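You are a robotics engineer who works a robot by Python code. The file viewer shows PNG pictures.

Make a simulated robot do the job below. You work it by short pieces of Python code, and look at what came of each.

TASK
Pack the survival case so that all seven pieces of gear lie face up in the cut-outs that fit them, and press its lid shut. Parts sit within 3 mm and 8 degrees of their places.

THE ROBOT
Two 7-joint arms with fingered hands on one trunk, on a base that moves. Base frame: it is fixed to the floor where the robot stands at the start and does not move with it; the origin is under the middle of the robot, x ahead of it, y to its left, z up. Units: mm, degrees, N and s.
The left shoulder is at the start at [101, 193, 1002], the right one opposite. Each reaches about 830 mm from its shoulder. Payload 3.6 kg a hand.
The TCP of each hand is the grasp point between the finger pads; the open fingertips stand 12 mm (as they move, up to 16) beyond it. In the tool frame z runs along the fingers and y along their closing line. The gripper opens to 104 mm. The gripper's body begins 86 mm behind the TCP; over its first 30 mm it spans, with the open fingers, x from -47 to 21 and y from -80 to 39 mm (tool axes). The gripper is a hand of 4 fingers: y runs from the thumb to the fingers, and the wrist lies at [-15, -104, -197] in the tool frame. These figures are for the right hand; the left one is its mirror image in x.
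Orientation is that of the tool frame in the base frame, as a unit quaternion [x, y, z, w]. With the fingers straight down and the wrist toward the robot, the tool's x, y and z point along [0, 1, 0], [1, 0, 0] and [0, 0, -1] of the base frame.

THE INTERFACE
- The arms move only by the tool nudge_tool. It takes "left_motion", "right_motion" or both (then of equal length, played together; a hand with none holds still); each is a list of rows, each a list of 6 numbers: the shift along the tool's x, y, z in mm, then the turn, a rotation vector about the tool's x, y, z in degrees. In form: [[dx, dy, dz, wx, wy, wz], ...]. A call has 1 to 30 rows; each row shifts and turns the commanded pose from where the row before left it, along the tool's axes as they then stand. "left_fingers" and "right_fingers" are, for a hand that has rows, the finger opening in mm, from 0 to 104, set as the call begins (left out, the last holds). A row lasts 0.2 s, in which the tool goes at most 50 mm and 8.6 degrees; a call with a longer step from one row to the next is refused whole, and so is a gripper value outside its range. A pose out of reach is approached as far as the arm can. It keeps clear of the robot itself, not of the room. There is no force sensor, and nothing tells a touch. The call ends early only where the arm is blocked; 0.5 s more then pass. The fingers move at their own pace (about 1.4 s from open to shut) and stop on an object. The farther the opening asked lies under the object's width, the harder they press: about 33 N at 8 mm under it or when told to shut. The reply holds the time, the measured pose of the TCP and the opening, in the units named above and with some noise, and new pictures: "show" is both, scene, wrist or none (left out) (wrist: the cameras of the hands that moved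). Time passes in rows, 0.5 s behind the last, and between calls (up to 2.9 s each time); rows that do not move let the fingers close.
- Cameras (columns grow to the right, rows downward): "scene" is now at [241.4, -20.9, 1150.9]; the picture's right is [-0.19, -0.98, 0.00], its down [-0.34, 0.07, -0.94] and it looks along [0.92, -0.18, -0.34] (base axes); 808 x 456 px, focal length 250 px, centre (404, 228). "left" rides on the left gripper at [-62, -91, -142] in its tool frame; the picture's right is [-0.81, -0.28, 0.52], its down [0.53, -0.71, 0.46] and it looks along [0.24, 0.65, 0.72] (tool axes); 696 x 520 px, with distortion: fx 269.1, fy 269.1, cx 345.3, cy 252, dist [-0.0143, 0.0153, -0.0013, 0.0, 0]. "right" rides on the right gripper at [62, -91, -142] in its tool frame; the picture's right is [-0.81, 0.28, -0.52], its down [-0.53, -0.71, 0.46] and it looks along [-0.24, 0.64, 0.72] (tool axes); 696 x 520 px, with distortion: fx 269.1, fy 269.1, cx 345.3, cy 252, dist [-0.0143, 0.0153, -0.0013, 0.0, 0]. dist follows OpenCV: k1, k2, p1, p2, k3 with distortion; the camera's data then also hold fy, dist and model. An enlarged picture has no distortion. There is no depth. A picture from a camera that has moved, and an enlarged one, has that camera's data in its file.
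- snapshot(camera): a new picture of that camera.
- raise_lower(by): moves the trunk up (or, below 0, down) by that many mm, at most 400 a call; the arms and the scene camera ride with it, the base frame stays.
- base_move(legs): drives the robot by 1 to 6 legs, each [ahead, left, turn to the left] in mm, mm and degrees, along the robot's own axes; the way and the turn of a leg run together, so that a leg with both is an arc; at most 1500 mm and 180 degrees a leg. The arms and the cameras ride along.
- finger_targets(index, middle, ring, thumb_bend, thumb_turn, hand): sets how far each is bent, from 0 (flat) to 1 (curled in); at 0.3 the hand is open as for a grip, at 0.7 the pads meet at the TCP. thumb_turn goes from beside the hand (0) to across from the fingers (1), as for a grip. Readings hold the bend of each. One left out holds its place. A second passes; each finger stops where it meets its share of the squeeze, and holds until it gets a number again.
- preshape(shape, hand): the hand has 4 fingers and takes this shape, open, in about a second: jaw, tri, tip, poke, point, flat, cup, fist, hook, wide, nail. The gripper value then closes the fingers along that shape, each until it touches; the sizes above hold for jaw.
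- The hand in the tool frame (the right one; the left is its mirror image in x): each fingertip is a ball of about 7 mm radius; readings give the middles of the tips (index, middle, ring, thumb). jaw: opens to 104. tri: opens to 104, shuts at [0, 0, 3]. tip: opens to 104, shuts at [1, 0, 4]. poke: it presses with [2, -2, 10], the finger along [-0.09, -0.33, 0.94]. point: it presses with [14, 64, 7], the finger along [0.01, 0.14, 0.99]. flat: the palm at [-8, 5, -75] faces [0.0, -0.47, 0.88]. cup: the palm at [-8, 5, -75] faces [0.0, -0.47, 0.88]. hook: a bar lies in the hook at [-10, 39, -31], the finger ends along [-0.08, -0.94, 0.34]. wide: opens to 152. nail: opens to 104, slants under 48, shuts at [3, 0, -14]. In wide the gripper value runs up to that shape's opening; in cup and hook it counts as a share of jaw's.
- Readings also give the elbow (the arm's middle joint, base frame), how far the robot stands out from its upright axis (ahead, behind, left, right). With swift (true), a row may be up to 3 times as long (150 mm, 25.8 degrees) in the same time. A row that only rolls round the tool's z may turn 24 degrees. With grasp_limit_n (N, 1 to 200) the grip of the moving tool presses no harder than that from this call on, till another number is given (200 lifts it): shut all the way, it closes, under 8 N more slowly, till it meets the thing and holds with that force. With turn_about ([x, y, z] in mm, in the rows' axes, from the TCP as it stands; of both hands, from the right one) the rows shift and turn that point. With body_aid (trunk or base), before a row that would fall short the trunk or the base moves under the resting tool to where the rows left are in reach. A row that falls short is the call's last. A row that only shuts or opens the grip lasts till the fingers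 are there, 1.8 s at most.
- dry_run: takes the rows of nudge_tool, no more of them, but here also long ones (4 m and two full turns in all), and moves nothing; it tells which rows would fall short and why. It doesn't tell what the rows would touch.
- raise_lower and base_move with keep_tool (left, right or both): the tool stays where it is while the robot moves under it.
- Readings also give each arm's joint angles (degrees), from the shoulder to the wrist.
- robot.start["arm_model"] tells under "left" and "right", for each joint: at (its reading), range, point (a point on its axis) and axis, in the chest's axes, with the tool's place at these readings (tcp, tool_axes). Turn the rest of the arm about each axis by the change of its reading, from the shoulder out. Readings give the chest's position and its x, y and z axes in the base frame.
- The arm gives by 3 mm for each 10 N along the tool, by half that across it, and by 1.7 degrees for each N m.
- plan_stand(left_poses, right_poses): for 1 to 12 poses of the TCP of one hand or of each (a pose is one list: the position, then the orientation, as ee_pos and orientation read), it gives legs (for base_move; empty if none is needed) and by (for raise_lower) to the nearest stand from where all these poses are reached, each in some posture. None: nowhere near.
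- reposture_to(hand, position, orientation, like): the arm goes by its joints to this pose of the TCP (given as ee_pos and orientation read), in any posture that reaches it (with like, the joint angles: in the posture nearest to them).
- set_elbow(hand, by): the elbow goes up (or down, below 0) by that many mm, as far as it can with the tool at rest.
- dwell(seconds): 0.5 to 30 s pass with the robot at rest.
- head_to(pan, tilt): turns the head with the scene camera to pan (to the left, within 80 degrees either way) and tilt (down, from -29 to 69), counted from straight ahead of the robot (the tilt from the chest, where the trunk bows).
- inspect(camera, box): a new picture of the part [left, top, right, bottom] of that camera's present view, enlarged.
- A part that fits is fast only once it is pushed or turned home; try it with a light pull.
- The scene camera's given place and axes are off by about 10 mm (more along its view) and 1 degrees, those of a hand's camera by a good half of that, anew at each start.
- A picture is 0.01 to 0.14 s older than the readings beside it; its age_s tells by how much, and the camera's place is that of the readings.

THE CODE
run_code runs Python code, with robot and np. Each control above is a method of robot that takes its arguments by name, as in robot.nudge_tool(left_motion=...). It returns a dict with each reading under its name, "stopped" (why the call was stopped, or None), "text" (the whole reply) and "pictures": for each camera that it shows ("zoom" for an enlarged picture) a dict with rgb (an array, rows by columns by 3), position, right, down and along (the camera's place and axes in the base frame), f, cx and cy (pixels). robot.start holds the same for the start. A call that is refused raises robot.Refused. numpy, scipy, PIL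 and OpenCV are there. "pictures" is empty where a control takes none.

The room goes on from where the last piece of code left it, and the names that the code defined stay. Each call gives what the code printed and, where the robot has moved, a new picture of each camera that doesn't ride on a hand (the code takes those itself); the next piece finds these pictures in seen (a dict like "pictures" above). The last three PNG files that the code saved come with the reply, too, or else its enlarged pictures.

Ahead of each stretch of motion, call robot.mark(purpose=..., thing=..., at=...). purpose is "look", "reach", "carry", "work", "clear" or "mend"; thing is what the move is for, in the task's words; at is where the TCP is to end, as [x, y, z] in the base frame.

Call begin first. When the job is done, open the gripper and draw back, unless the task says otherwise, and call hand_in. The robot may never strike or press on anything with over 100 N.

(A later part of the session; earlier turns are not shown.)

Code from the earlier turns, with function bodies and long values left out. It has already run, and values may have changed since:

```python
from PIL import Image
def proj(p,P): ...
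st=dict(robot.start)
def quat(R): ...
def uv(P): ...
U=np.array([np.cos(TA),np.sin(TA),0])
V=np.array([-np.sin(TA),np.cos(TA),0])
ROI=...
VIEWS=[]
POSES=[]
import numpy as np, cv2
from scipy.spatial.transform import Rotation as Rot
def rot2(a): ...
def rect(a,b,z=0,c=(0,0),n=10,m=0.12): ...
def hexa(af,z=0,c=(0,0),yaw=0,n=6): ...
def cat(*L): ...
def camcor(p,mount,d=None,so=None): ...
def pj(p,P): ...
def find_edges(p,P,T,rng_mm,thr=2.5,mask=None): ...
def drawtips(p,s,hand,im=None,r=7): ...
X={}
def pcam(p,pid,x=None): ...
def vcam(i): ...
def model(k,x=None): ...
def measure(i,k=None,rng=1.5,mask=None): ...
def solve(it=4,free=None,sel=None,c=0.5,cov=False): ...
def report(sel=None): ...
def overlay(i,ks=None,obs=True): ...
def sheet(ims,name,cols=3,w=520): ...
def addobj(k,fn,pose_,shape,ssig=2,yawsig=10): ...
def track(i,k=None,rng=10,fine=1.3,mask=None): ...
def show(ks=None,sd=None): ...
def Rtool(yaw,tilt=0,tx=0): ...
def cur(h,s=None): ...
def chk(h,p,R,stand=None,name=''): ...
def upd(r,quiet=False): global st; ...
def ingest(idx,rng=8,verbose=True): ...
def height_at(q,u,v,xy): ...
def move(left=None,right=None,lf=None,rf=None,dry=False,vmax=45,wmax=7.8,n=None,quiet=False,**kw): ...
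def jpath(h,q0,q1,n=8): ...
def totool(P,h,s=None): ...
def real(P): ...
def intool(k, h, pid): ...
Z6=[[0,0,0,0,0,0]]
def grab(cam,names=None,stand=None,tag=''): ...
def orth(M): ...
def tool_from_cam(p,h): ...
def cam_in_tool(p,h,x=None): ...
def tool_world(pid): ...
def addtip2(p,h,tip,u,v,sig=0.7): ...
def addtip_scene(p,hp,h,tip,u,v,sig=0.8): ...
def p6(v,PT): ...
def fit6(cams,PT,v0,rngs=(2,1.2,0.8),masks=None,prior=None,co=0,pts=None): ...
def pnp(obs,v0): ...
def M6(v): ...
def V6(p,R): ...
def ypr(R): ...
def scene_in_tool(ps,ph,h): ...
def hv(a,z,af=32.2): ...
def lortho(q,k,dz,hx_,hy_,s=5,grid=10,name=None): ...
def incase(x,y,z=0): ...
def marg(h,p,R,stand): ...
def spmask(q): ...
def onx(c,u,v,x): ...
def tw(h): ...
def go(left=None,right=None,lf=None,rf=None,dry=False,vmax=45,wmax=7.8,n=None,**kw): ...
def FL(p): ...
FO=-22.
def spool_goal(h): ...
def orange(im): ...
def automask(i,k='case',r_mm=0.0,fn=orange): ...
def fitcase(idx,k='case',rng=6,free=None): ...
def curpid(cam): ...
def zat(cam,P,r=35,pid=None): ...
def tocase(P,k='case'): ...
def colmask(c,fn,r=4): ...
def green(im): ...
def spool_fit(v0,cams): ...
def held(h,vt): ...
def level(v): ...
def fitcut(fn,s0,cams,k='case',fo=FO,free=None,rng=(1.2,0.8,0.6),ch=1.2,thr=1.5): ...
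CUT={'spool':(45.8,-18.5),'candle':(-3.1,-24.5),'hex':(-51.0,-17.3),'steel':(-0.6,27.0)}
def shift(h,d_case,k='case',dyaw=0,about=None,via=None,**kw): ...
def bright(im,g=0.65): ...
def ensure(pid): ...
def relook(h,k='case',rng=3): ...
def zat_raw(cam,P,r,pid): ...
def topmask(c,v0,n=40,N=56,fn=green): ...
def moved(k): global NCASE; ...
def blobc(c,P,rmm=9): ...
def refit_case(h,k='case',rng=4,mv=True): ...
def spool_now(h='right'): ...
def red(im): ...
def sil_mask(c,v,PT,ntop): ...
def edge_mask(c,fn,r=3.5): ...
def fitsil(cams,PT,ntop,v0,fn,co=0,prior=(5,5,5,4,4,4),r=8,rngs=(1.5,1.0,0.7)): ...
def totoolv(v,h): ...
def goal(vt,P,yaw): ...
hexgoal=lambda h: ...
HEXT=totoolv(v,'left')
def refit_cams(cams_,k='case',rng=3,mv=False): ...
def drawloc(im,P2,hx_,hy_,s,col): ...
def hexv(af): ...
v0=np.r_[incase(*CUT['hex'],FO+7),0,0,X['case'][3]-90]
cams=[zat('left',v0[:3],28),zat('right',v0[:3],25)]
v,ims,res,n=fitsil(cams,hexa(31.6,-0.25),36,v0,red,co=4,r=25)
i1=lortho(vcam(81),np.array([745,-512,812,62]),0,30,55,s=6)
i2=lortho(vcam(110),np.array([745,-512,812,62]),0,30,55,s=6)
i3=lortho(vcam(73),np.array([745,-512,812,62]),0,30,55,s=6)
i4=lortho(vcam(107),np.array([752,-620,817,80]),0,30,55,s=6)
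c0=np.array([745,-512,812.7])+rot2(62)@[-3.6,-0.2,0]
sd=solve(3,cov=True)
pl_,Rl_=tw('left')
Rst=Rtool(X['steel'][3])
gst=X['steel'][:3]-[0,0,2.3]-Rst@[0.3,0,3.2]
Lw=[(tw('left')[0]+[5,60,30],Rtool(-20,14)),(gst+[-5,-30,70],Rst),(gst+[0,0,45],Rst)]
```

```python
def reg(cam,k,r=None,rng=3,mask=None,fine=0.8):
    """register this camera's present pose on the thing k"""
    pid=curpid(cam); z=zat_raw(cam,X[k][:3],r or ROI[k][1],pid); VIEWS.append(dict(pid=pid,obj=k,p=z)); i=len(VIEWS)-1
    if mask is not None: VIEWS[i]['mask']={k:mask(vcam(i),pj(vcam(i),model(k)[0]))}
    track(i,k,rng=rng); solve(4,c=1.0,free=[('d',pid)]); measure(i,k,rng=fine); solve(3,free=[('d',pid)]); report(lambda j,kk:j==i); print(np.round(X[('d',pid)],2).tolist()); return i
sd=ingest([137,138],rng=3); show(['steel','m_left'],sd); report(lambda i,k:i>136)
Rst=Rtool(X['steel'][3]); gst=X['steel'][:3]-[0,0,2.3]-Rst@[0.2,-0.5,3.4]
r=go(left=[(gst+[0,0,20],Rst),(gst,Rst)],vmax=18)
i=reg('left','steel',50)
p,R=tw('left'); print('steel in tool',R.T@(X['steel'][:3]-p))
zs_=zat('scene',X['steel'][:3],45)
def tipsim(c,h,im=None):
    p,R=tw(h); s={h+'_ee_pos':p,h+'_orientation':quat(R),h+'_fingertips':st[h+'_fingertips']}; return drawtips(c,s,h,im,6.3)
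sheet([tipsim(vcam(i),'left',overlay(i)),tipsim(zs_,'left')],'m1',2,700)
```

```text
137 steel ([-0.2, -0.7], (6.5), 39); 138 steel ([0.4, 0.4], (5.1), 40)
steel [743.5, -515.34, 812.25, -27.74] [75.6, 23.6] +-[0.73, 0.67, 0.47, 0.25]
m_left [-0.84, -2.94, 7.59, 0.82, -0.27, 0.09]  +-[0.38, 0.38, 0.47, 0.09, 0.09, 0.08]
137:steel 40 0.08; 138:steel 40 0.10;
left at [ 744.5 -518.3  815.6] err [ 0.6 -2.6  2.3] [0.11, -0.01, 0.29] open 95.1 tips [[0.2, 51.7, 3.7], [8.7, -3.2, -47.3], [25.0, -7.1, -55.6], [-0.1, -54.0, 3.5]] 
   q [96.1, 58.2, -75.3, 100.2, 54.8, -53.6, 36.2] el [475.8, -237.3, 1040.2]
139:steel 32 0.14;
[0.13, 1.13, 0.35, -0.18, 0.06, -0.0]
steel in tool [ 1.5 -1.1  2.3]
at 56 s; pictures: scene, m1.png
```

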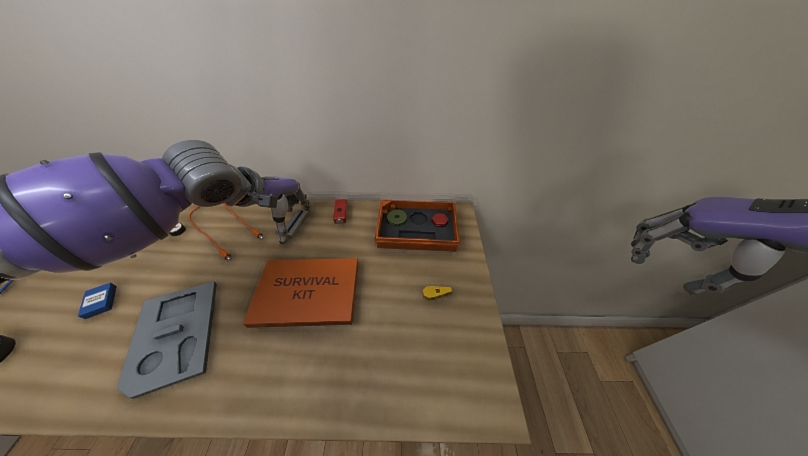

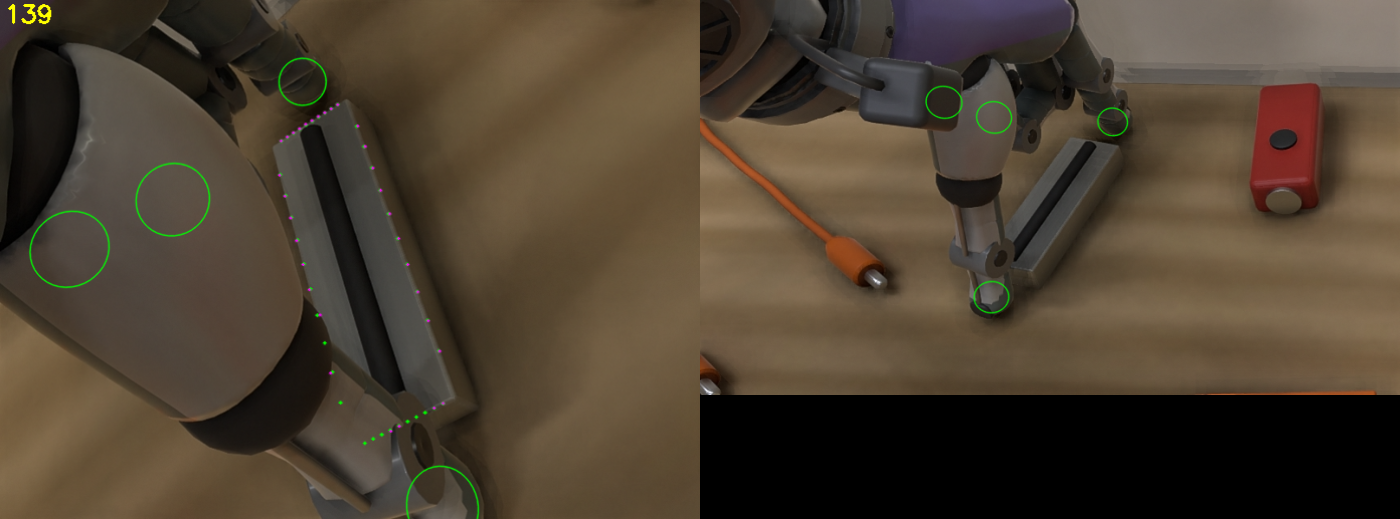

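```python
r=upd(robot.nudge_tool(left_motion=[[1.3,-0.3,1.1,0,0,0]]),True)
r=upd(robot.nudge_tool(left_motion=Z6,left_fingers=0,grasp_limit_n=10),True); print(st['left_opening'],st['left_fingertips'])
STM=cat(rect(75.6,23.6,n=10),rect(76,24,-10.1,n=10))
def inhand(h,PT,vt,masks=None,r=45,co=3,prior=(3,3,3,3,3,3),rngs=(1.5,1.0,0.7)):
    v0=held(h,vt); c=zat(h,v0[:3],r); v,ims,res,n=fit6([c],PT,v0,masks=[masks(c,v0) if masks else None],co=co,prior=prior,rngs=rngs); w=totoolv(v,h); print('in tool',w[:3],ypr(M6(v)),round(res,2),n); return w,ims[0]
STT=totoolv(np.r_[X['steel'][:3],0,0,X['steel'][3]],'left'); print(STT[:3])
def stmask(c,v):
    m=np.ones(80,bool); m[40:]=sil_mask(c,v,STM,40)[40:]; q=camcor(c,np.zeros(6)); 
    pid=curpid('left'); full=pcam(POSES[pid]['full'],pid); w=proj(full,p6(v,STM)[0])
    return m&(w[:,0]>318+0.42*np.maximum(0,w[:,1]-285))&(w[:,1]<372)
w,im1=inhand('left',STM,STT,stmask)
robot.mark(purpose='carry',thing='fire steel',at=FL(incase(*CUT['steel'],FO+10)))
p,R=tw('left'); r=go(left=[(p+[0,0,25],R)],vmax=10)
STT,im2=inhand('left',STM,w,stmask)
sheet([bright(im1),bright(im2)],'m1',2,700)
```

```text
77.8 [[-0.5, 51.1, 5.2], [9.0, -3.3, -48.3], [24.6, -7.1, -57.6], [0.0, -37.0, 2.8]]
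[ 0.3 -2.1  1.6]
in tool [-0.1  2.1 -0.4] yaw -28.0 tilt(-0.8,-0.3) 0.02 [24]
left at [ 744.3 -515.4  836.6] err [-0.9  1.1 -2.2] [0.13, 0.03, -0.12] open 74.2 tips [[0.5, 49.5, 3.6], [9.6, -4.4, -57.5], [24.7, -4.8, -65.0], [-0.2, -35.8, 2.8]] 
   q [98.0, 59.0, -73.9, 101.6, 57.1, -56.5, 35.3] el [479.9, -234.3, 1049.3]
in tool [-0.2  6.1 -1.4] yaw -28.7 tilt(-1.7,1.4) 0.03 [32]
at 60 s; pictures: scene, m1.png
```

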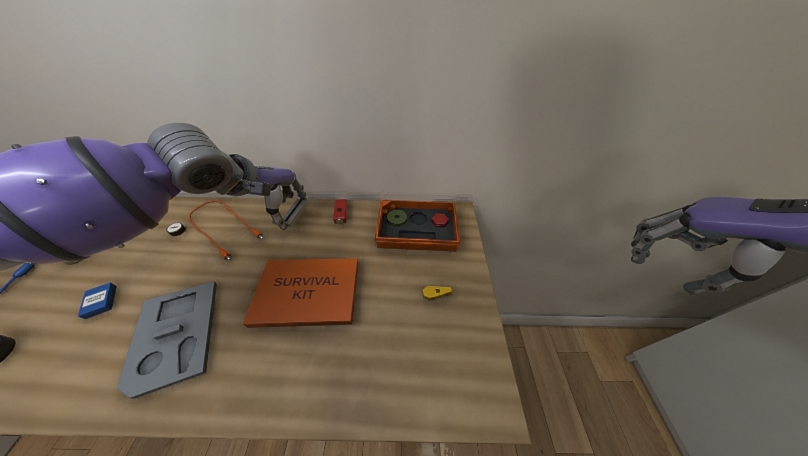

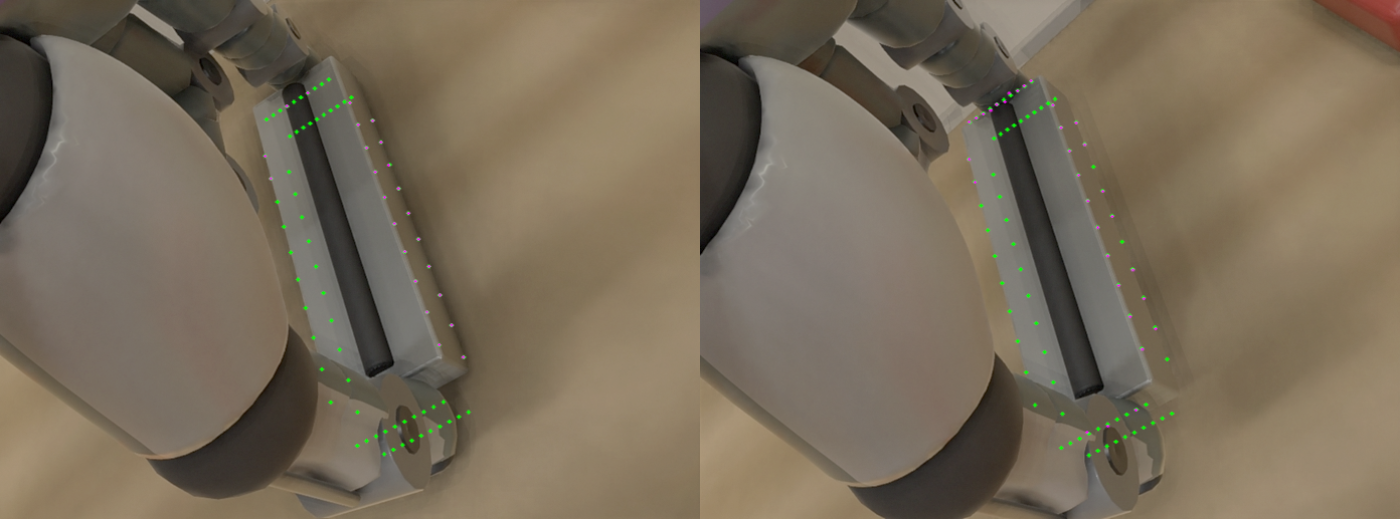

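```python
v0=held('left',np.r_[0,9,1.5,STT[3:]]); ca=zat('left',v0[:3],42); cb=zat('scene',v0[:3],42)
Image.fromarray(np.hstack([bright(ca['rgb'])[:517],np.vstack([bright(cb['rgb']),np.zeros((64,808,3),np.uint8)])[:min(517,ca['rgb'].shape[0])]])).save('m1.png'); print(ca['rgb'].shape)
```

```text
(517, 696, 3)
at 60 s; pictures: m1.png
```

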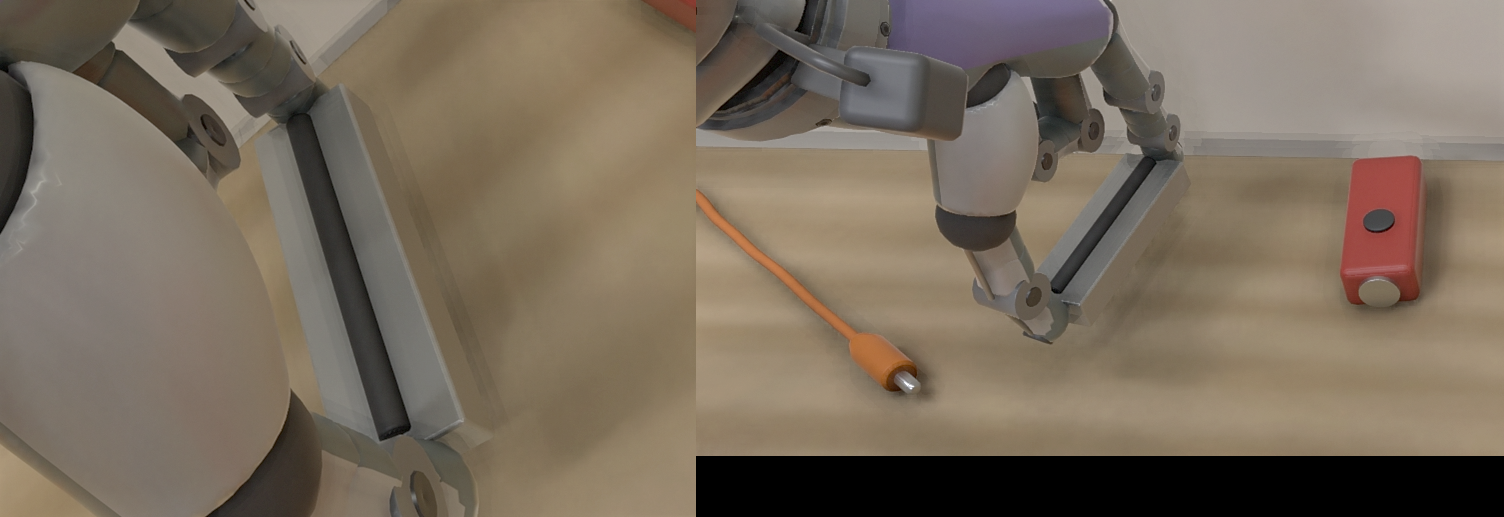

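```python
oa=[(ca,[37.8,-11.8,0],341,85),(ca,[37.8,11.8,0],258,141),(ca,[-37.8,-11.8,0],463,421),(ca,[-38,-12,-10.1],493,437)]
ob=[(cb,[37.8,-11.8,0],485,161),(cb,[-37.8,-11.8,0],384,304),(cb,[-38,-12,-10.1],387,324)]
for o in (oa,oa+ob):
    v,res=pnp(o,v0); print(totoolv(v,'left')[:3],ypr(M6(v)),np.abs(res).mean())
w,im2=inhand('left',STM,totoolv(v,'left'),stmask,co=0,rngs=(1.0,0.7)); STT=w
Image.fromarray(bright(im2)).save('m1.png')
CUT['steel']=(-0.4,27.4)
sg=lambda h:goal(STT,incase(*CUT['steel'],FO+10.1+h),X['case'][3]-180)
p,R=tw('left'); print(np.round(sg(0)[1],2).tolist(),sg(0)[0])
Lw=[(p+[-10,-25,40],Rtool(-38)),(sg(62)[0]+[15,45,0],Rtool(-95)),sg(28)]
go(left=Lw+[sg(-2)],dry=True)
```

```text
[0.8 9.2 0.7] yaw -28.2 tilt(1.0,0.8) 1.189706206734149
[ 0.2  8.5 -0.8] yaw -27.9 tilt(1.5,0.1) 1.627578839034864
in tool [-0.3  8.  -1.8] yaw -27.5 tilt(1.2,-0.4) 0.03 [38]
[[0.95, -0.31, -0.0], [-0.31, -0.95, -0.02], [0.01, 0.02, -1.0]] [ 638.6 -760.   820.4]
13 rows: every row is in reach
at 60 s; pictures: scene, m1.png
```

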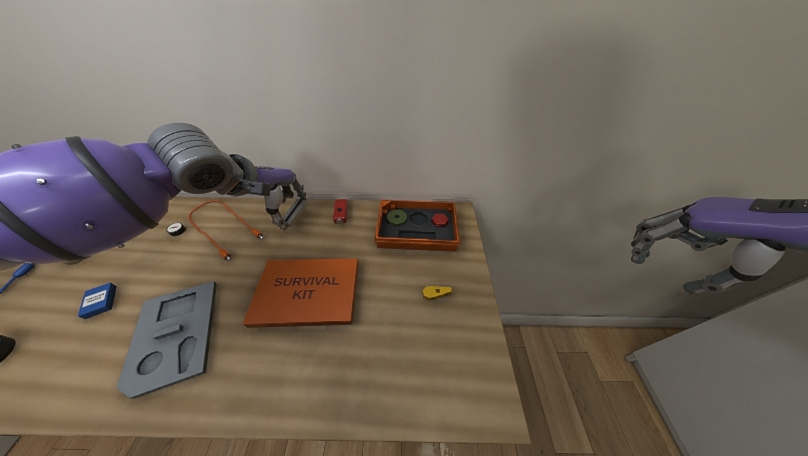

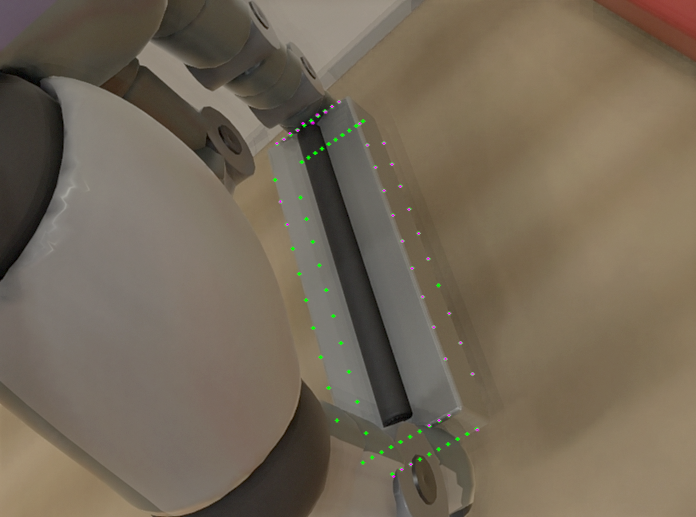

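```python
STT=totoolv(v,'left'); vv=held('left',STT); vv=V6(vv[:3],rot2(-27.9)@Rot.from_euler('y',0.7,degrees=True).as_matrix()); STT=totoolv(vv,'left'); print(STT,ypr(M6(vv)))
Lw=[(p+[-10,-25,40],Rtool(-38)),(sg(62)[0]+[15,45,0],Rtool(-95)),sg(26)]
r=go(left=Lw)
refit_cams(['left','scene','right'])
v0=held('left',STT); print('by hand',tocase(v0[:3]),ypr(M6(v0)),X['case'][3]-180)
cams=[zat('left',v0[:3],45),zat('scene',v0[:3],42),zat('right',v0[:3],42)]
def dots(c,v,PT,br=True):
    im=np.ascontiguousarray(bright(c['rgb']) if br else c['rgb'].copy())
    for a in pj(c,p6(v,PT)[0]): cv2.circle(im,(int((a[0]-.5)*16),int((a[1]-.5)*16)),18,(0,255,0),-1,cv2.LINE_AA,4)
    return im
sheet([dots(c,v0,STM) for c in cams],'m1',2,780)
```

```text
[   0.2    8.5   -0.8 -126.7 -127.4   -0.8] yaw -27.9 tilt(0.6,-0.3)
left at [ 638.5 -761.2  847.8] err [ 0.3 -1.9  0.3] [-0.14, -0.35, 0.18] open 74.3 tips [[0.5, 49.5, 3.6], [8.7, -2.1, -58.4], [24.9, -5.1, -66.1], [-0.2, -35.8, 2.8]] 
   q [102.7, 23.1, -73.3, 77.7, 96.6, -66.6, -45.5] el [543.2, -410.3, 1029.4]
140:case 57 0.12; 141:case 75 0.06; 142:case 83 0.07;
[[-0.06, 0.59, 0.18, -0.11, 0.01, -0.01], [0.02, -0.01, 0.0, 0.0, 0.01, -0.0], [0.07, -0.19, -0.04, 0.03, 0.03, 0.0]] 
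by hand [-1.6 26.  13.9] yaw -107.7 tilt(-0.4,0.1) -107.96134837147733
at 63 s; pictures: scene, m1.png
```

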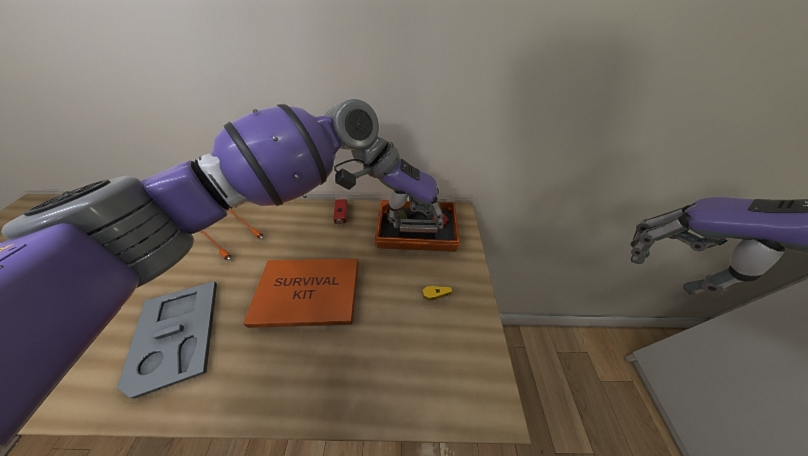

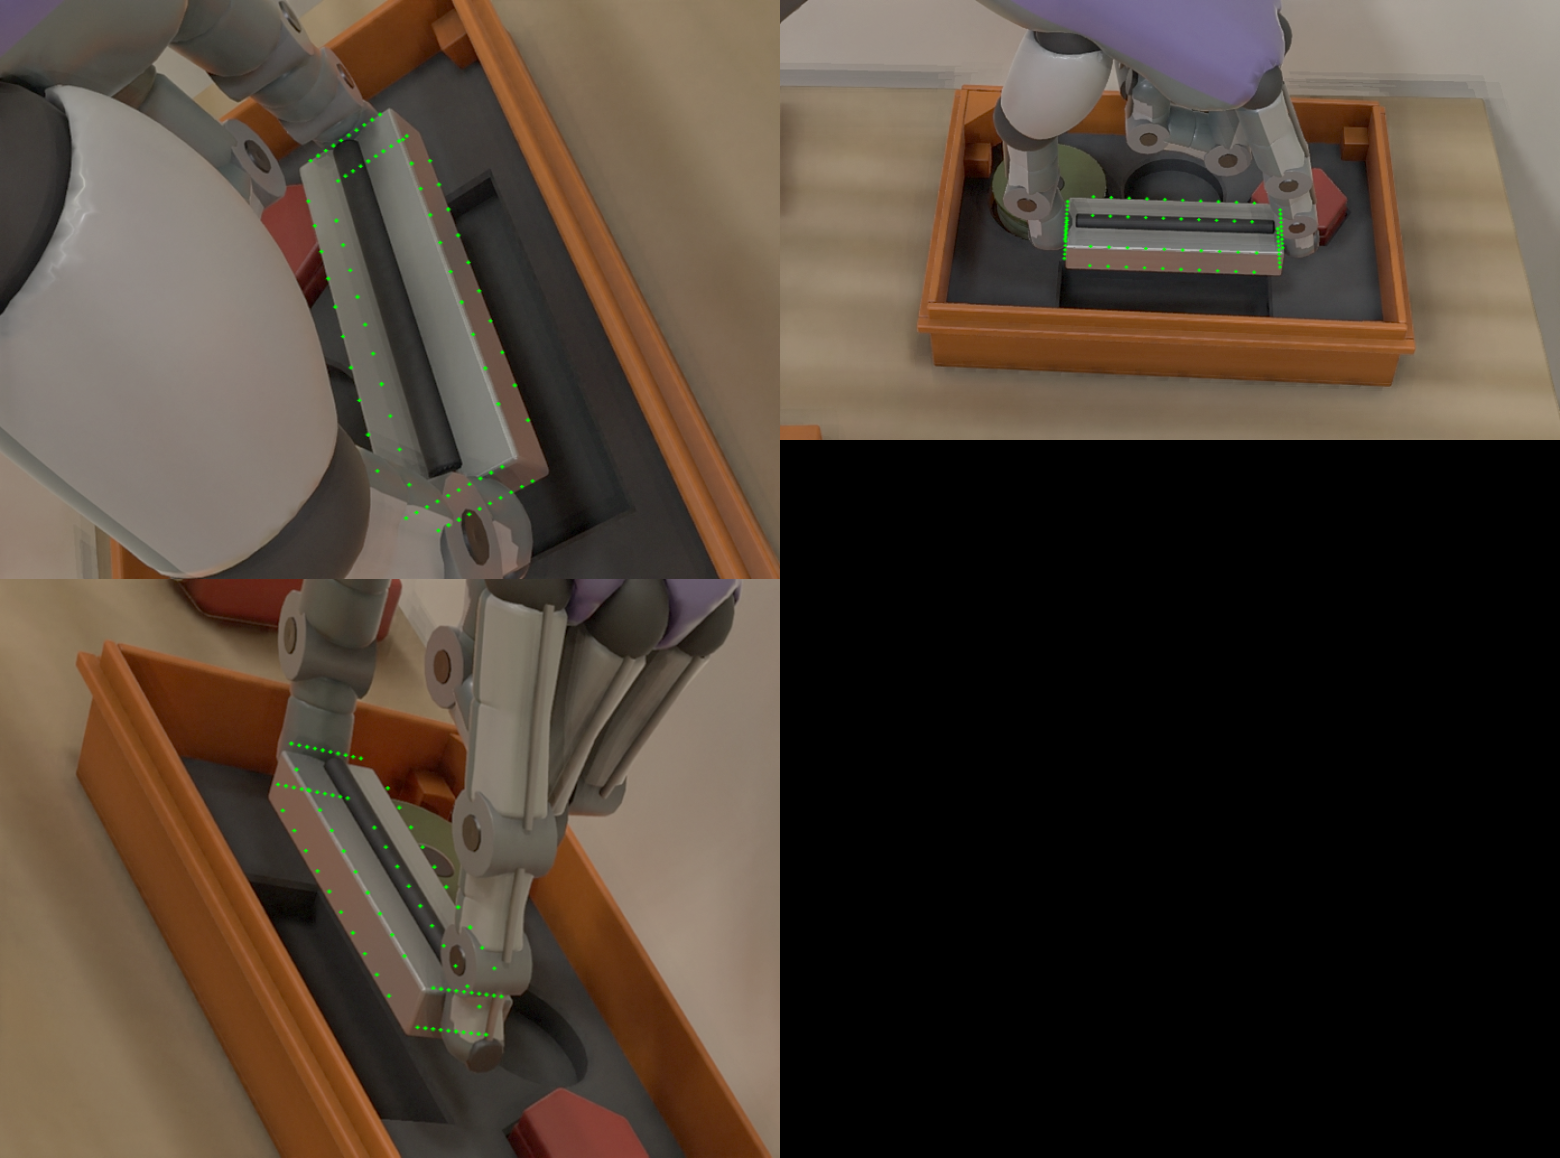

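```python
def boxmask(c,v,PT,ntop):
    m=sil_mask(c,v,PT,ntop); m[:ntop]=True; return m
def fitbox(cams,PT,ntop,v0,rngs=(2.0,1.2,0.8,0.6),prior=(4,4,4,3,3,3),extra=None):
    ms=[boxmask(c,v0,PT,ntop) for c in cams]
    if extra: ms=[m&e if e is not None else m for m,e in zip(ms,extra)]
    return fit6(cams,PT,v0,rngs=rngs,masks=ms,prior=prior)
v,ims,res,n=fitbox(cams,STM,40,v0,extra=[stmask(cams[0],v0),None,None]); print(tocase(v[:3]),totoolv(v,'left')[:3],ypr(M6(v)),round(res,3),n)
w,_,res,n=fitbox(cams[1:],STM,40,v0); print(tocase(w[:3]),ypr(M6(w)),round(res,3),n)
sheet([bright(i) for i in ims],'m1',3,520)
print('steel cut',fitcut(lambda s:rect(s[2],s[3],c=s[:2]),[-0.4,27.4,77.2,25.2,7.9],[zat('scene',incase(0,25,FO),45),zat('left',incase(0,25,FO),55),zat('right',incase(0,25,FO),45)]))
```

```text
[-2.  25.6 12.8] [0.6 9.  0.4] yaw -107.4 tilt(-0.7,0.8) 0.184 [40, 44, 46]
[-2.1 25.  12.9] yaw -107.4 tilt(1.5,0.0) 0.096 [33, 40]
steel cut (array([-0.5, 27.4, 77.2, 25.2,  7.9]), [6, 11, 11], 0.03)
at 63 s; pictures: m1.png
```

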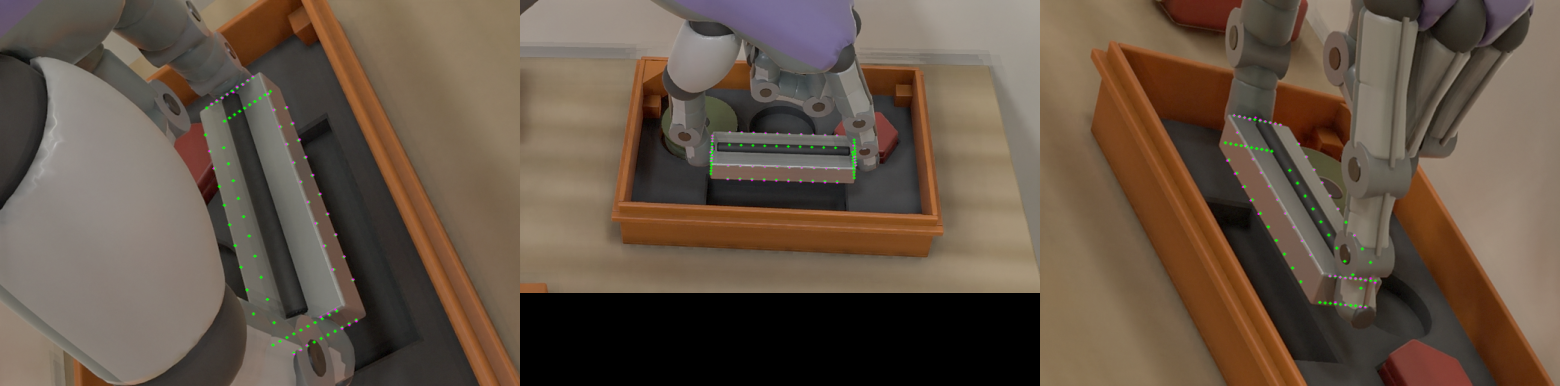

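```python
STT=totoolv(np.r_[(v[:3]+w[:3])/2,v[3:]],'left'); CUT['steel']=(-0.5,27.4)
now=tocase(held('left',STT)[:3]); want=np.array([*CUT['steel'],FO+10.1+1.5]); print(now,want)
r=shift('left',want-now,dyaw=-0.55,about=held('left',STT)[:3],via=-6,vmax=9)
refit_cams(['left','scene','right'])
v0=held('left',STT); print('by hand',tocase(v0[:3]),ypr(M6(v0)))
cams=[zat('left',v0[:3],45),zat('scene',v0[:3],42),zat('right',v0[:3],42)]
def notorange(c): 
    m=cv2.dilate(orange(c['rgb']),np.ones((5,5),np.uint8)); H,W=m.shape
    return lambda PT,v:(lambda w:m[np.clip(w[:,1].astype(int),0,H-1),np.clip(w[:,0].astype(int),0,W-1)]==0)(pj(c,p6(v,PT)[0]))
v,ims,res,n=fitbox(cams,STM,40,v0,rngs=(1.2,.8,.6),extra=[stmask(cams[0],v0)&notorange(cams[0])(STM,v0)]+[notorange(c)(STM,v0) for c in cams[1:]]); print(tocase(v[:3]),ypr(M6(v)),round(res,3),n)
sheet([bright(i) for i in ims],'m1',2,700)
```

```text
[-2.1 25.3 12.8] [ -0.5  27.4 -10.4]
left at [ 637.1 -758.6  825. ] err [-0.7  0.1  0.9] [-0.12, -0.05, 0.11] open 74.3 tips [[0.5, 49.5, 3.6], [8.7, -2.1, -58.4], [24.9, -5.1, -66.1], [-0.2, -35.8, 2.8]] 
   q [101.1, 23.5, -75.0, 77.1, 96.8, -64.3, -47.8] el [542.8, -409.0, 1022.5]
143:case 56 0.11; 144:case 77 0.08; 145:case 81 0.07;
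[[-0.04, 0.66, -0.45, -0.11, -0.01, 0.0], [0.02, -0.02, 0.01, 0.01, 0.01, -0.0], [0.11, -0.09, -0.03, 0.03, 0.02, 0.02]] 
by hand [ 0.4 27.6 -9.5] yaw -107.8 tilt(-0.8,0.9)
[ 0.7 27.9 -9.3] yaw -107.8 tilt(-0.7,0.7) 0.143 [40, 35, 39]
at 64 s; pictures: scene, m1.png
```

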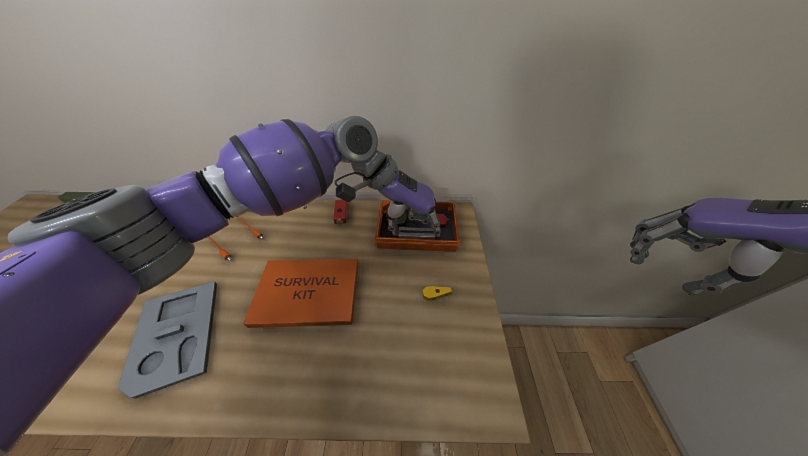

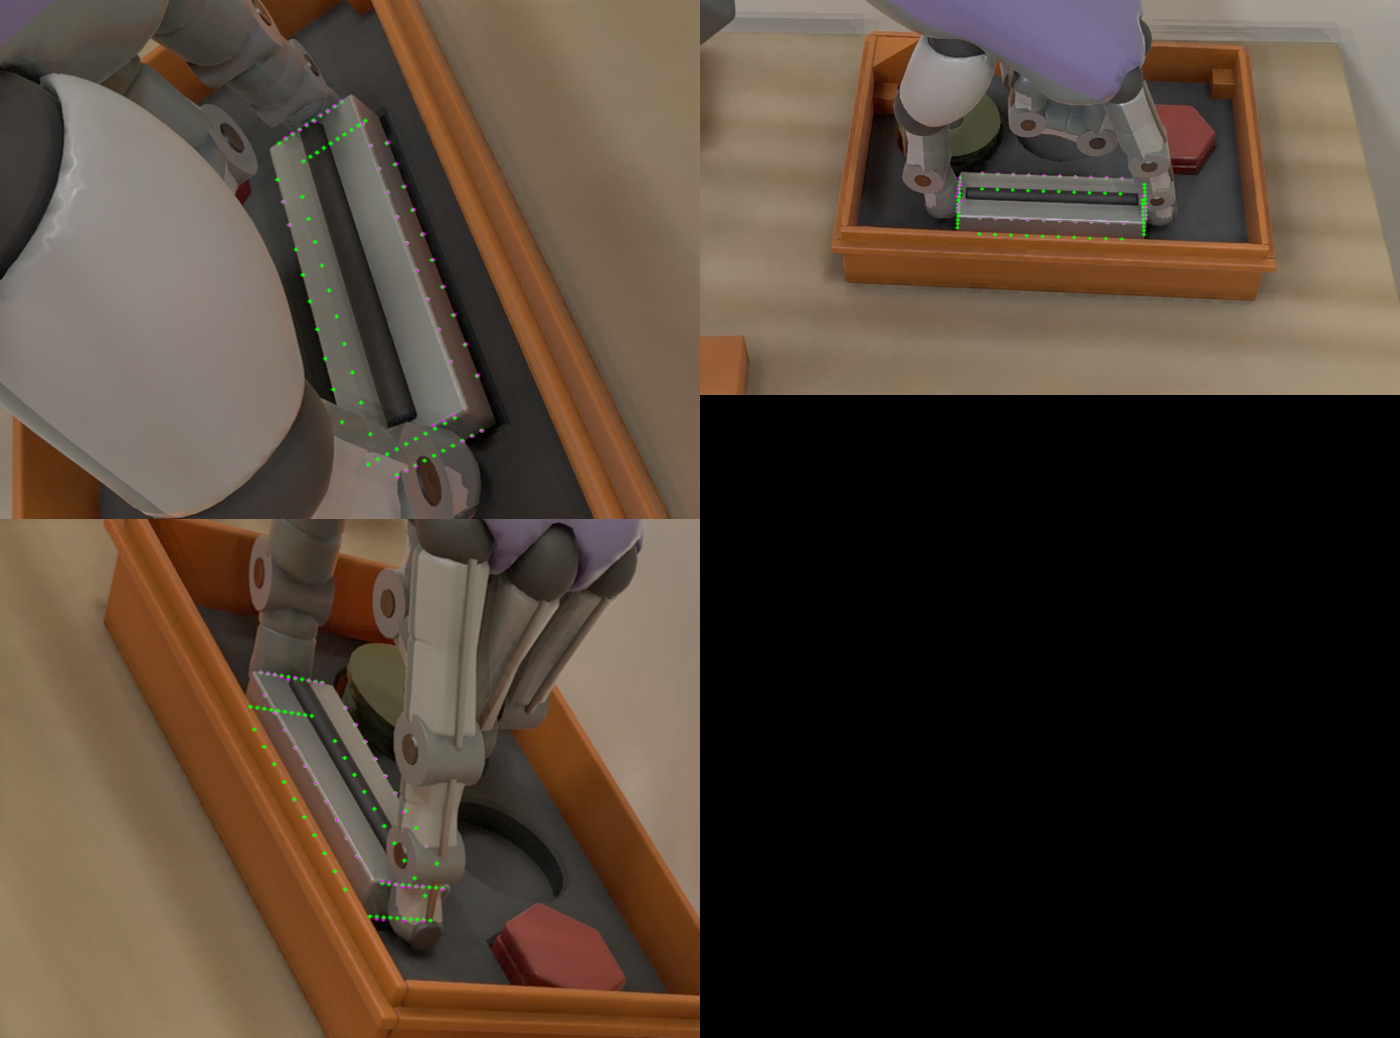

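```python
r=shift('left',[-1.1,-0.5,-4.3],via=-1.0,vmax=3,n=3)
refit_cams(['left','scene','right'])
v0=held('left',STT); cams=[zat('left',v0[:3],45),zat('scene',v0[:3],42),zat('right',v0[:3],42)]
def steel_now(v0,cams,rngs=(1.2,.8,.6),hand=True):
    top=np.r_[np.ones(40,bool),np.zeros(40,bool)]
    v,ims,res,n=fitbox(cams,STM,40,v0,rngs=rngs,extra=[notorange(c)(STM,v0)&top for c in cams]); print('steel',tocase(v[:3]),ypr(M6(v)),round(res,3),n); return v,ims
v,ims=steel_now(v0,cams); print(st['left_bend'])
e=tocase(v[:3])[:2]-CUT['steel']
if np.abs(e).max()<0.9:
    robot.mark(purpose='clear',thing='fire steel',at=FL(cur('left')[0]+[0,0,50]))
    b=st['left_bend']; r=upd(robot.finger_targets(index=b[0]-0.045,thumb_bend=b[3]-0.05,hand='left'),True); print(st['left_fingertips'],st['left_bend'])
    refit_cams(['left','scene','right'],mv=True)
    v0=np.r_[incase(*CUT['steel'],FO+2.3),0,0,X['case'][3]-180]; cams=[zat('left',v0[:3],45),zat('scene',v0[:3],42),zat('right',v0[:3],42)]
    ims=[dots(c,v0,rect(75.6,23.6)) for c in cams]
sheet(ims,'m1',2,700)
```

```text
left at [ 636.2 -759.6  825. ] err [-1.8 -0.6  4.4] [0.39, -0.13, -0.04] open 75.1 tips [[0.5, 49.5, 3.6], [9.1, -2.3, -57.7], [24.8, -3.6, -66.0], [-0.9, -35.5, 2.9]] 
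   q [101.2, 23.0, -75.1, 76.5, 96.4, -64.6, -47.7] el [539.9, -411.1, 1019.4]
146:case 56 0.11; 147:case 75 0.06; 148:case 81 0.06;
[[-0.61, 1.57, -0.3, -0.23, -0.07, -0.02], [0.0, -0.02, -0.0, 0.01, 0.0, -0.0], [0.05, -0.04, -0.04, 0.01, 0.02, -0.01]] 
steel [ 0.2 27.3 -9.8] yaw -107.2 tilt(-0.9,0.3) 0.077 [32, 36, 35]
[0.35, 1.0, 1.0, 0.47, 1.0]
[[0.5, 53.2, 3.8], [9.1, -2.3, -57.7], [24.8, -3.6, -66.0], [-1.6, -43.4, 3.2]] [0.33, 1.0, 1.0, 0.45, 0.98]
149:case 58 0.14; 150:case 74 0.07; 151:case 79 0.07;
[[-0.06, 0.34, 0.1, -0.07, -0.0, 0.0], [0.03, 0.04, -0.02, -0.02, 0.02, 0.0], [-0.0, -0.02, -0.05, 0.0, -0.0, -0.01], [661.69, -775.15, 834.25, 71.98]] moved [-0.3  0.4  0.  -0.1]
at 66 s; pictures: scene, m1.png
```

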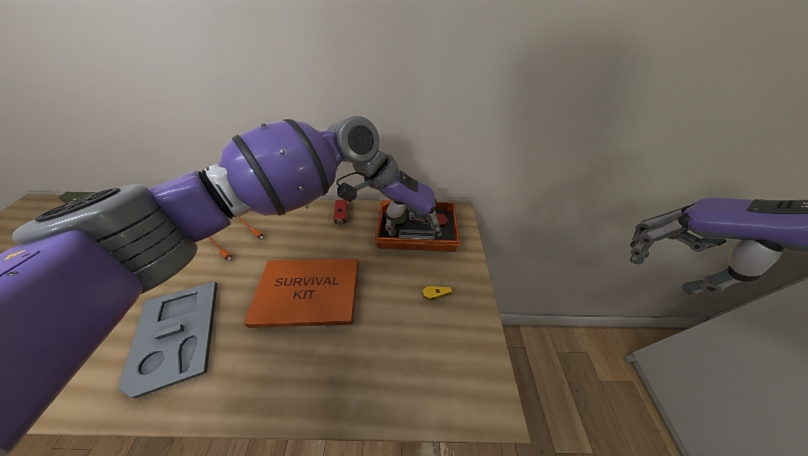

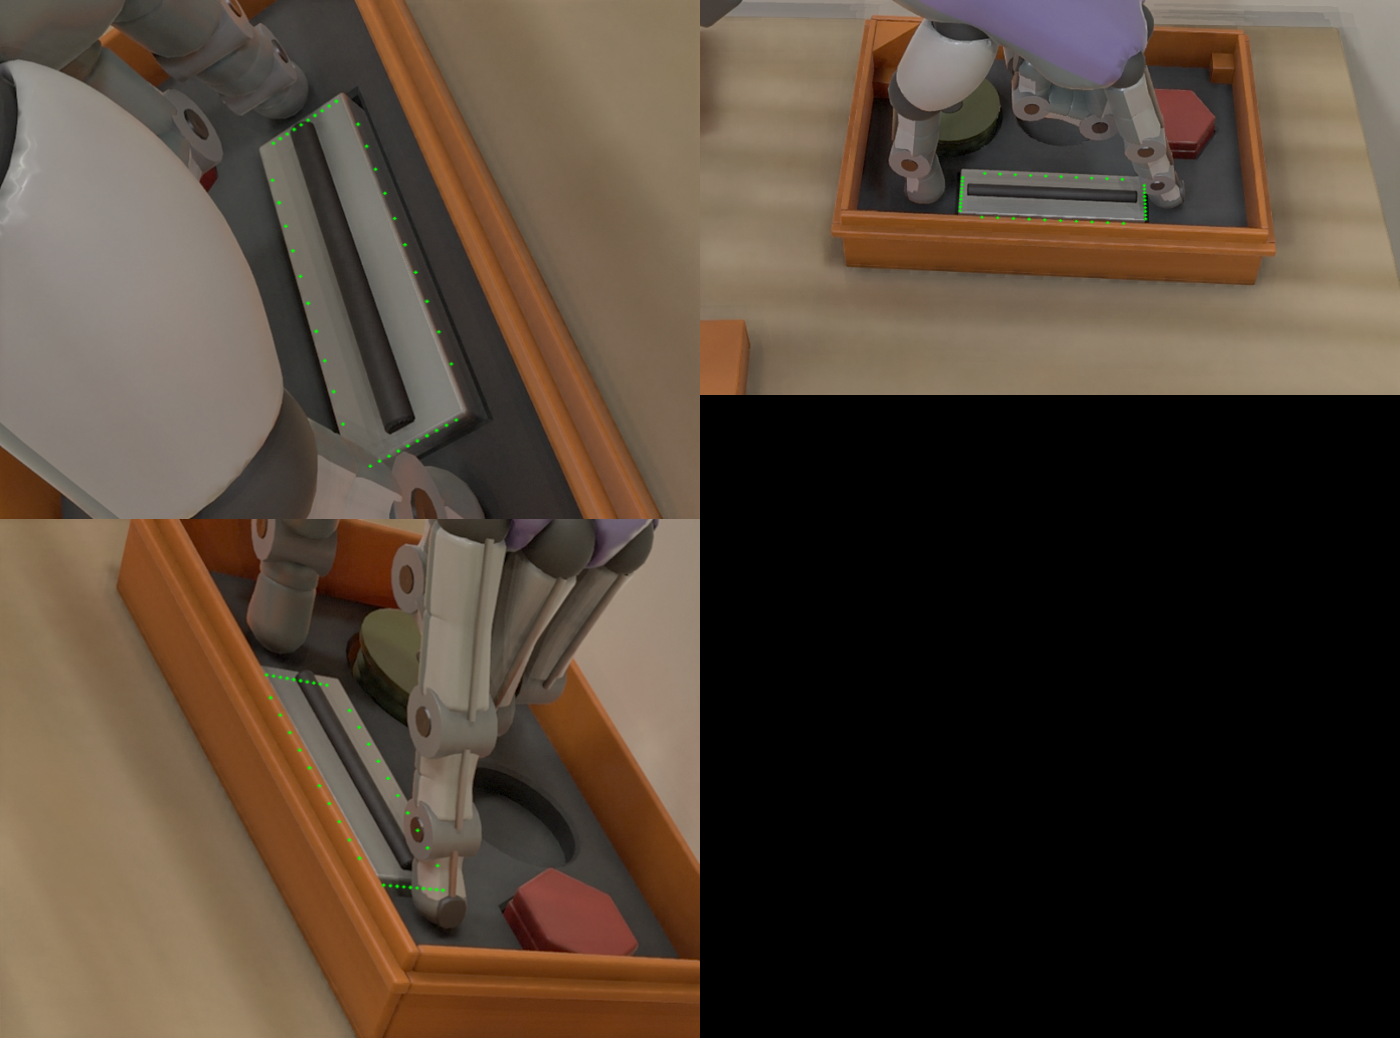

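```python
v0[2]+=1; v,ims=steel_now(v0,cams,rngs=(1.5,1,.6))
Pc=X['candle'][:3]; print(Pc,uv(Pc))
for y in (-40,-20,0,20): chk('left',Pc+[0,0,2],Rtool(y),None,'candle %d'%y)
for y in (-63,-85,-108): chk('left',incase(*CUT['candle'],-10),Rtool(y),None,'in %d'%y)
```

```text
steel [  0.2  27.4 -17.7] yaw -108.0 tilt(-0.8,0.4) 0.07 [38, 27, 22]
[764.5 -93.4 815.3] [761.7 114.3 815.3]
candle -40 left err 15.7 margin 9 [ 95  59 -20  11  79 -77 -84] elbow [ 471 -222 1065]
candle -20 left err 0.0 margin 36 [ 70  64 -12  38  83 -66 -52] elbow [ 423 -191 1025]
candle 0 left err 0.0 margin 55 [ 53  69  -7  57  75 -56 -16] elbow [ 386 -170 1019]
candle 20 left err 0.0 margin 62 [ 49  73 -13  66  61 -53  21] elbow [ 376 -160 1032]
in -63 left err 0.0 margin 41 [ 91  18 -61  83  55 -66   6] elbow [ 523 -430  975]
in -85 left err 0.0 margin 41 [ 98  18 -68  72  79 -61 -25] elbow [ 537 -435 1006]
in -108 left err 0.0 margin 35 [102  12 -68  54  95 -72 -59] elbow [ 539 -474 1021]
at 66 s; pictures: none, as the robot has not moved
```

```python
sheet([bright(i) for i in ims],'m1',2,700)
# steel's height, from the views on the table
vt=np.r_[X['steel'][:3],0,0,X['steel'][3]]
for i in (110,137,138,73,81):
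    c=vcam(i); out=[]
    P,T=p6(vt,rect(76,24,-10.1,n=10)); m=sil_mask(c,vt,STM,40)[40:]
    best=[]
    for hgt in np.arange(8,14,0.25):
        P,T=p6(vt,rect(76,24,-hgt,n=10)); o=find_edges(c,P,T,0.5,thr=1.0,mask=m); 
        q=pj(c,P); best.append((np.sum(o[:,6]*(np.abs(((q[o[:,0].astype(int)]-o[:,1:3])*o[:,3:5]).sum(1)*o[:,5])<0.15)) if len(o) else 0,hgt))
    print(i,sorted(best)[-3:])
zz=zat('right',incase(-38,27,-20),8); zy=zat('left',incase(38,38,-20),8); sheet([bright(zz['rgb'],.5),bright(zy['rgb'],.5)],'m2',2,696)
```

```text
110 [(np.float64(34.40359647931833), np.float64(12.0)), (np.float64(66.36692539506133), np.float64(11.0)), (np.float64(87.67654933194993), np.float64(12.25))]
137 [(np.float64(62.692140342883384), np.float64(9.5)), (np.float64(82.6641844360687), np.float64(9.75)), (np.float64(82.74968389614651), np.float64(10.0))]
138 [(np.float64(46.47792506756395), np.float64(10.5)), (np.float64(56.413575095936835), np.float64(11.25)), (np.float64(56.66393974623681), np.float64(11.0))]
73 [(np.float64(45.70602543865703), np.float64(9.0)), (np.float64(59.85601773432751), np.float64(11.0)), (np.float64(73.36112155783658), np.float64(11.25))]
81 [(np.float64(36.965466340033984), np.float64(10.75)), (np.float64(50.3097762778596), np.float64(11.25)), (np.float64(52.98801384231539), np.float64(11.0))]
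at 66 s; pictures: m1.png, m2.png
```

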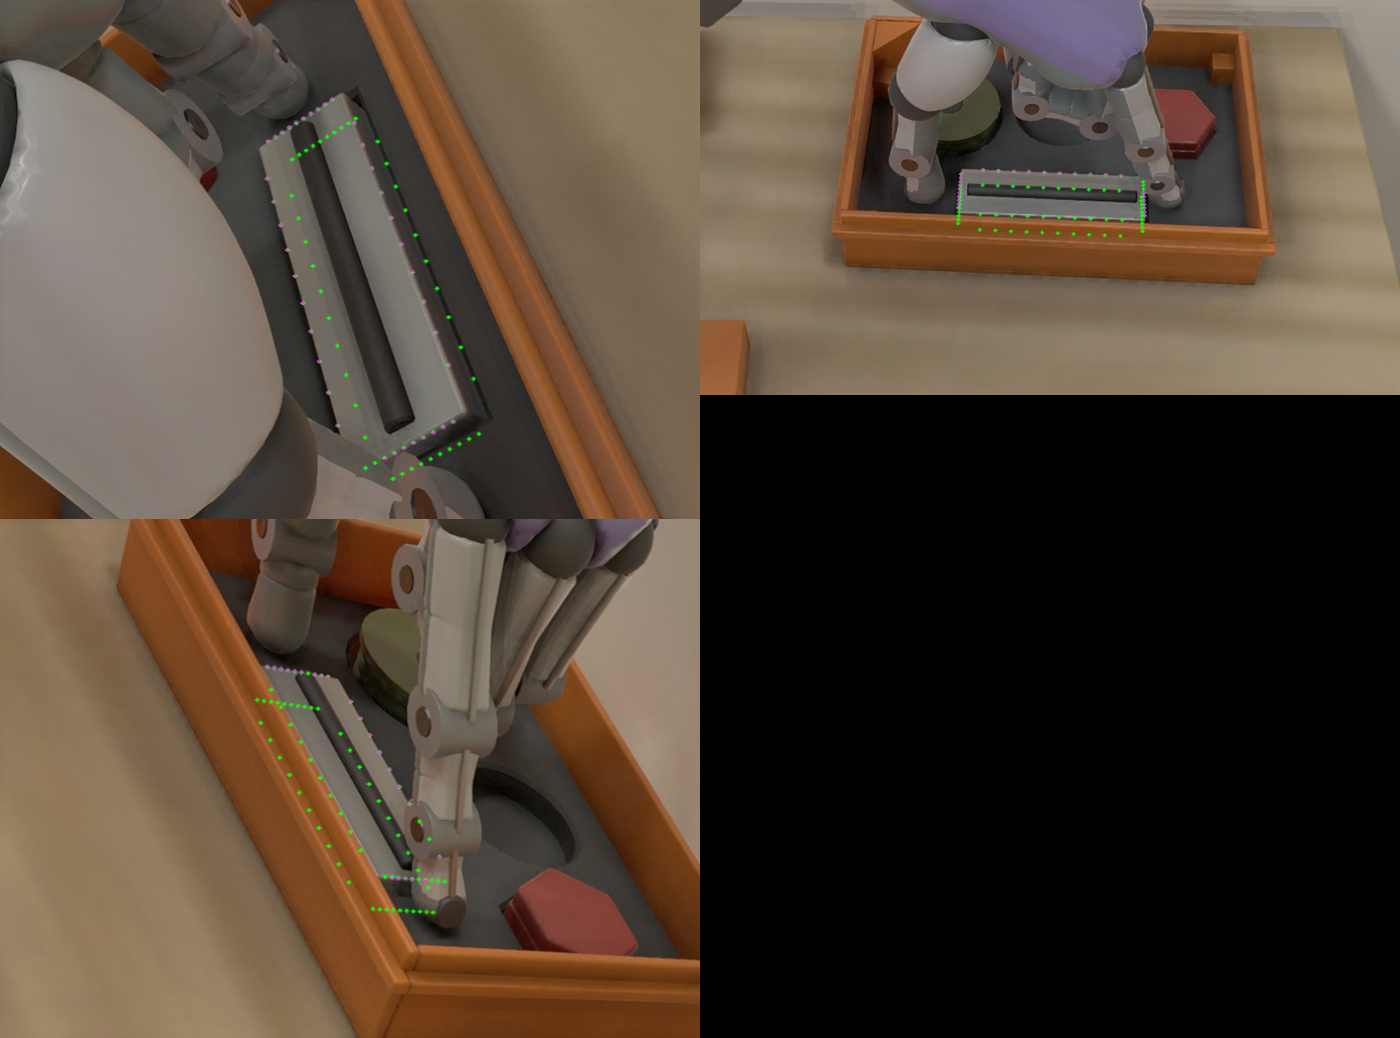

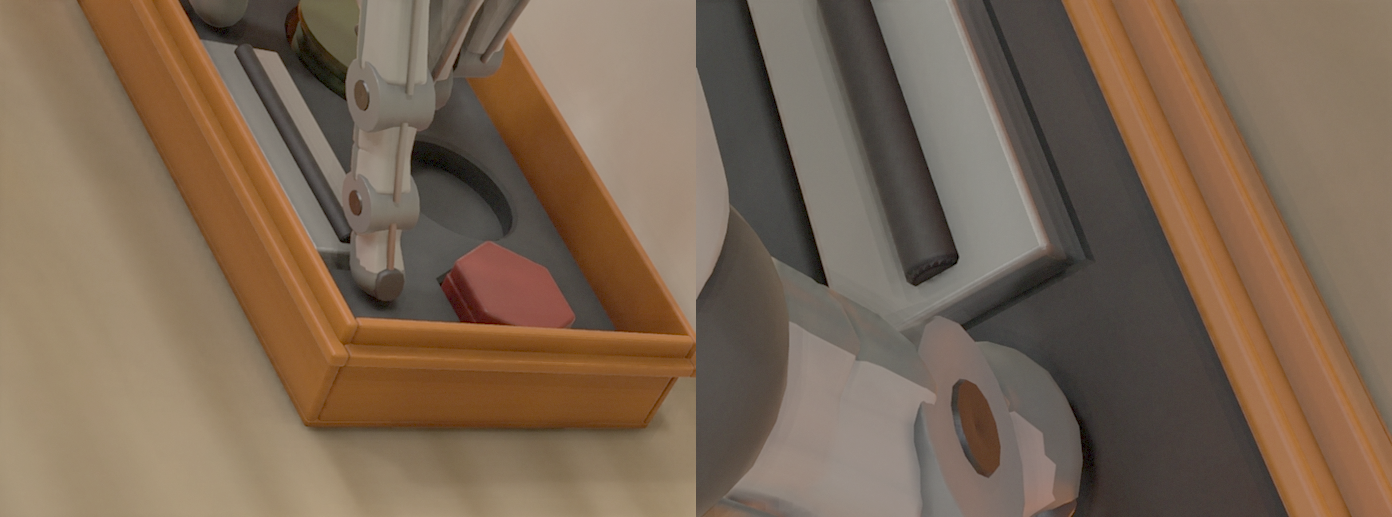

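```python
ZT=801.4
p,R=tw('left'); Rc=Rtool(-15); gc=Pc-[0,0,2.3]-Rc@[0.2,-0.5,3.5]
Lw=[(p+[0,0,40],R),(p+[5,45,70],Rtool(-98)),(750*U-20*V+[0,0,895],Rtool(-25)),(gc+[0,0,45],Rc)]
if go(left=Lw+[(gc,Rc)],dry=True):
    robot.mark(purpose='clear',thing='fire steel',at=FL(p+[0,0,30]))
    r=go(left=[(p+[0,0,30],R)],vmax=15)
    refit_cams(['left','scene','right'],mv=True)
    v0=np.r_[incase(*CUT['steel'],FO+3.5),0,0,X['case'][3]-180]; cams=[zat('left',v0[:3],45),zat('scene',v0[:3],42),zat('right',v0[:3],42)]
    v,ims=steel_now(v0,cams,rngs=(1.5,1,.6))
    sheet([bright(i) for i in ims],'m1',3,520)
```

```text
19 rows: every row is in reach
left at [ 637.8 -760.4  849.7] err [-1.2 -2.5 -4.3] [-0.38, 0.46, 0.08] open 87.4 tips [[-4.6, 58.1, 3.5], [9.1, -2.3, -57.7], [24.8, -3.6, -66.0], [-2.9, -44.6, 3.2]] 
   q [103.1, 23.2, -73.6, 77.4, 97.5, -67.0, -46.2] el [544.1, -410.9, 1027.7]
152:case 57 0.12; 153:case 78 0.18; 154:case 85 0.11;
[[-0.39, 0.06, 0.21, -0.01, -0.05, 0.02], [-0.11, 0.06, -0.04, -0.03, -0.05, 0.0], [0.07, 0.37, 0.05, -0.12, 0.04, -0.02], [661.04, -776.76, 834.26, 72.02]] moved [-0.6 -1.6  0.   0.1]
steel [  0.4  27.4 -17.8] yaw -107.7 tilt(-0.9,-0.1) 0.071 [35, 27, 30]
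at 67 s; pictures: scene, m1.png
```

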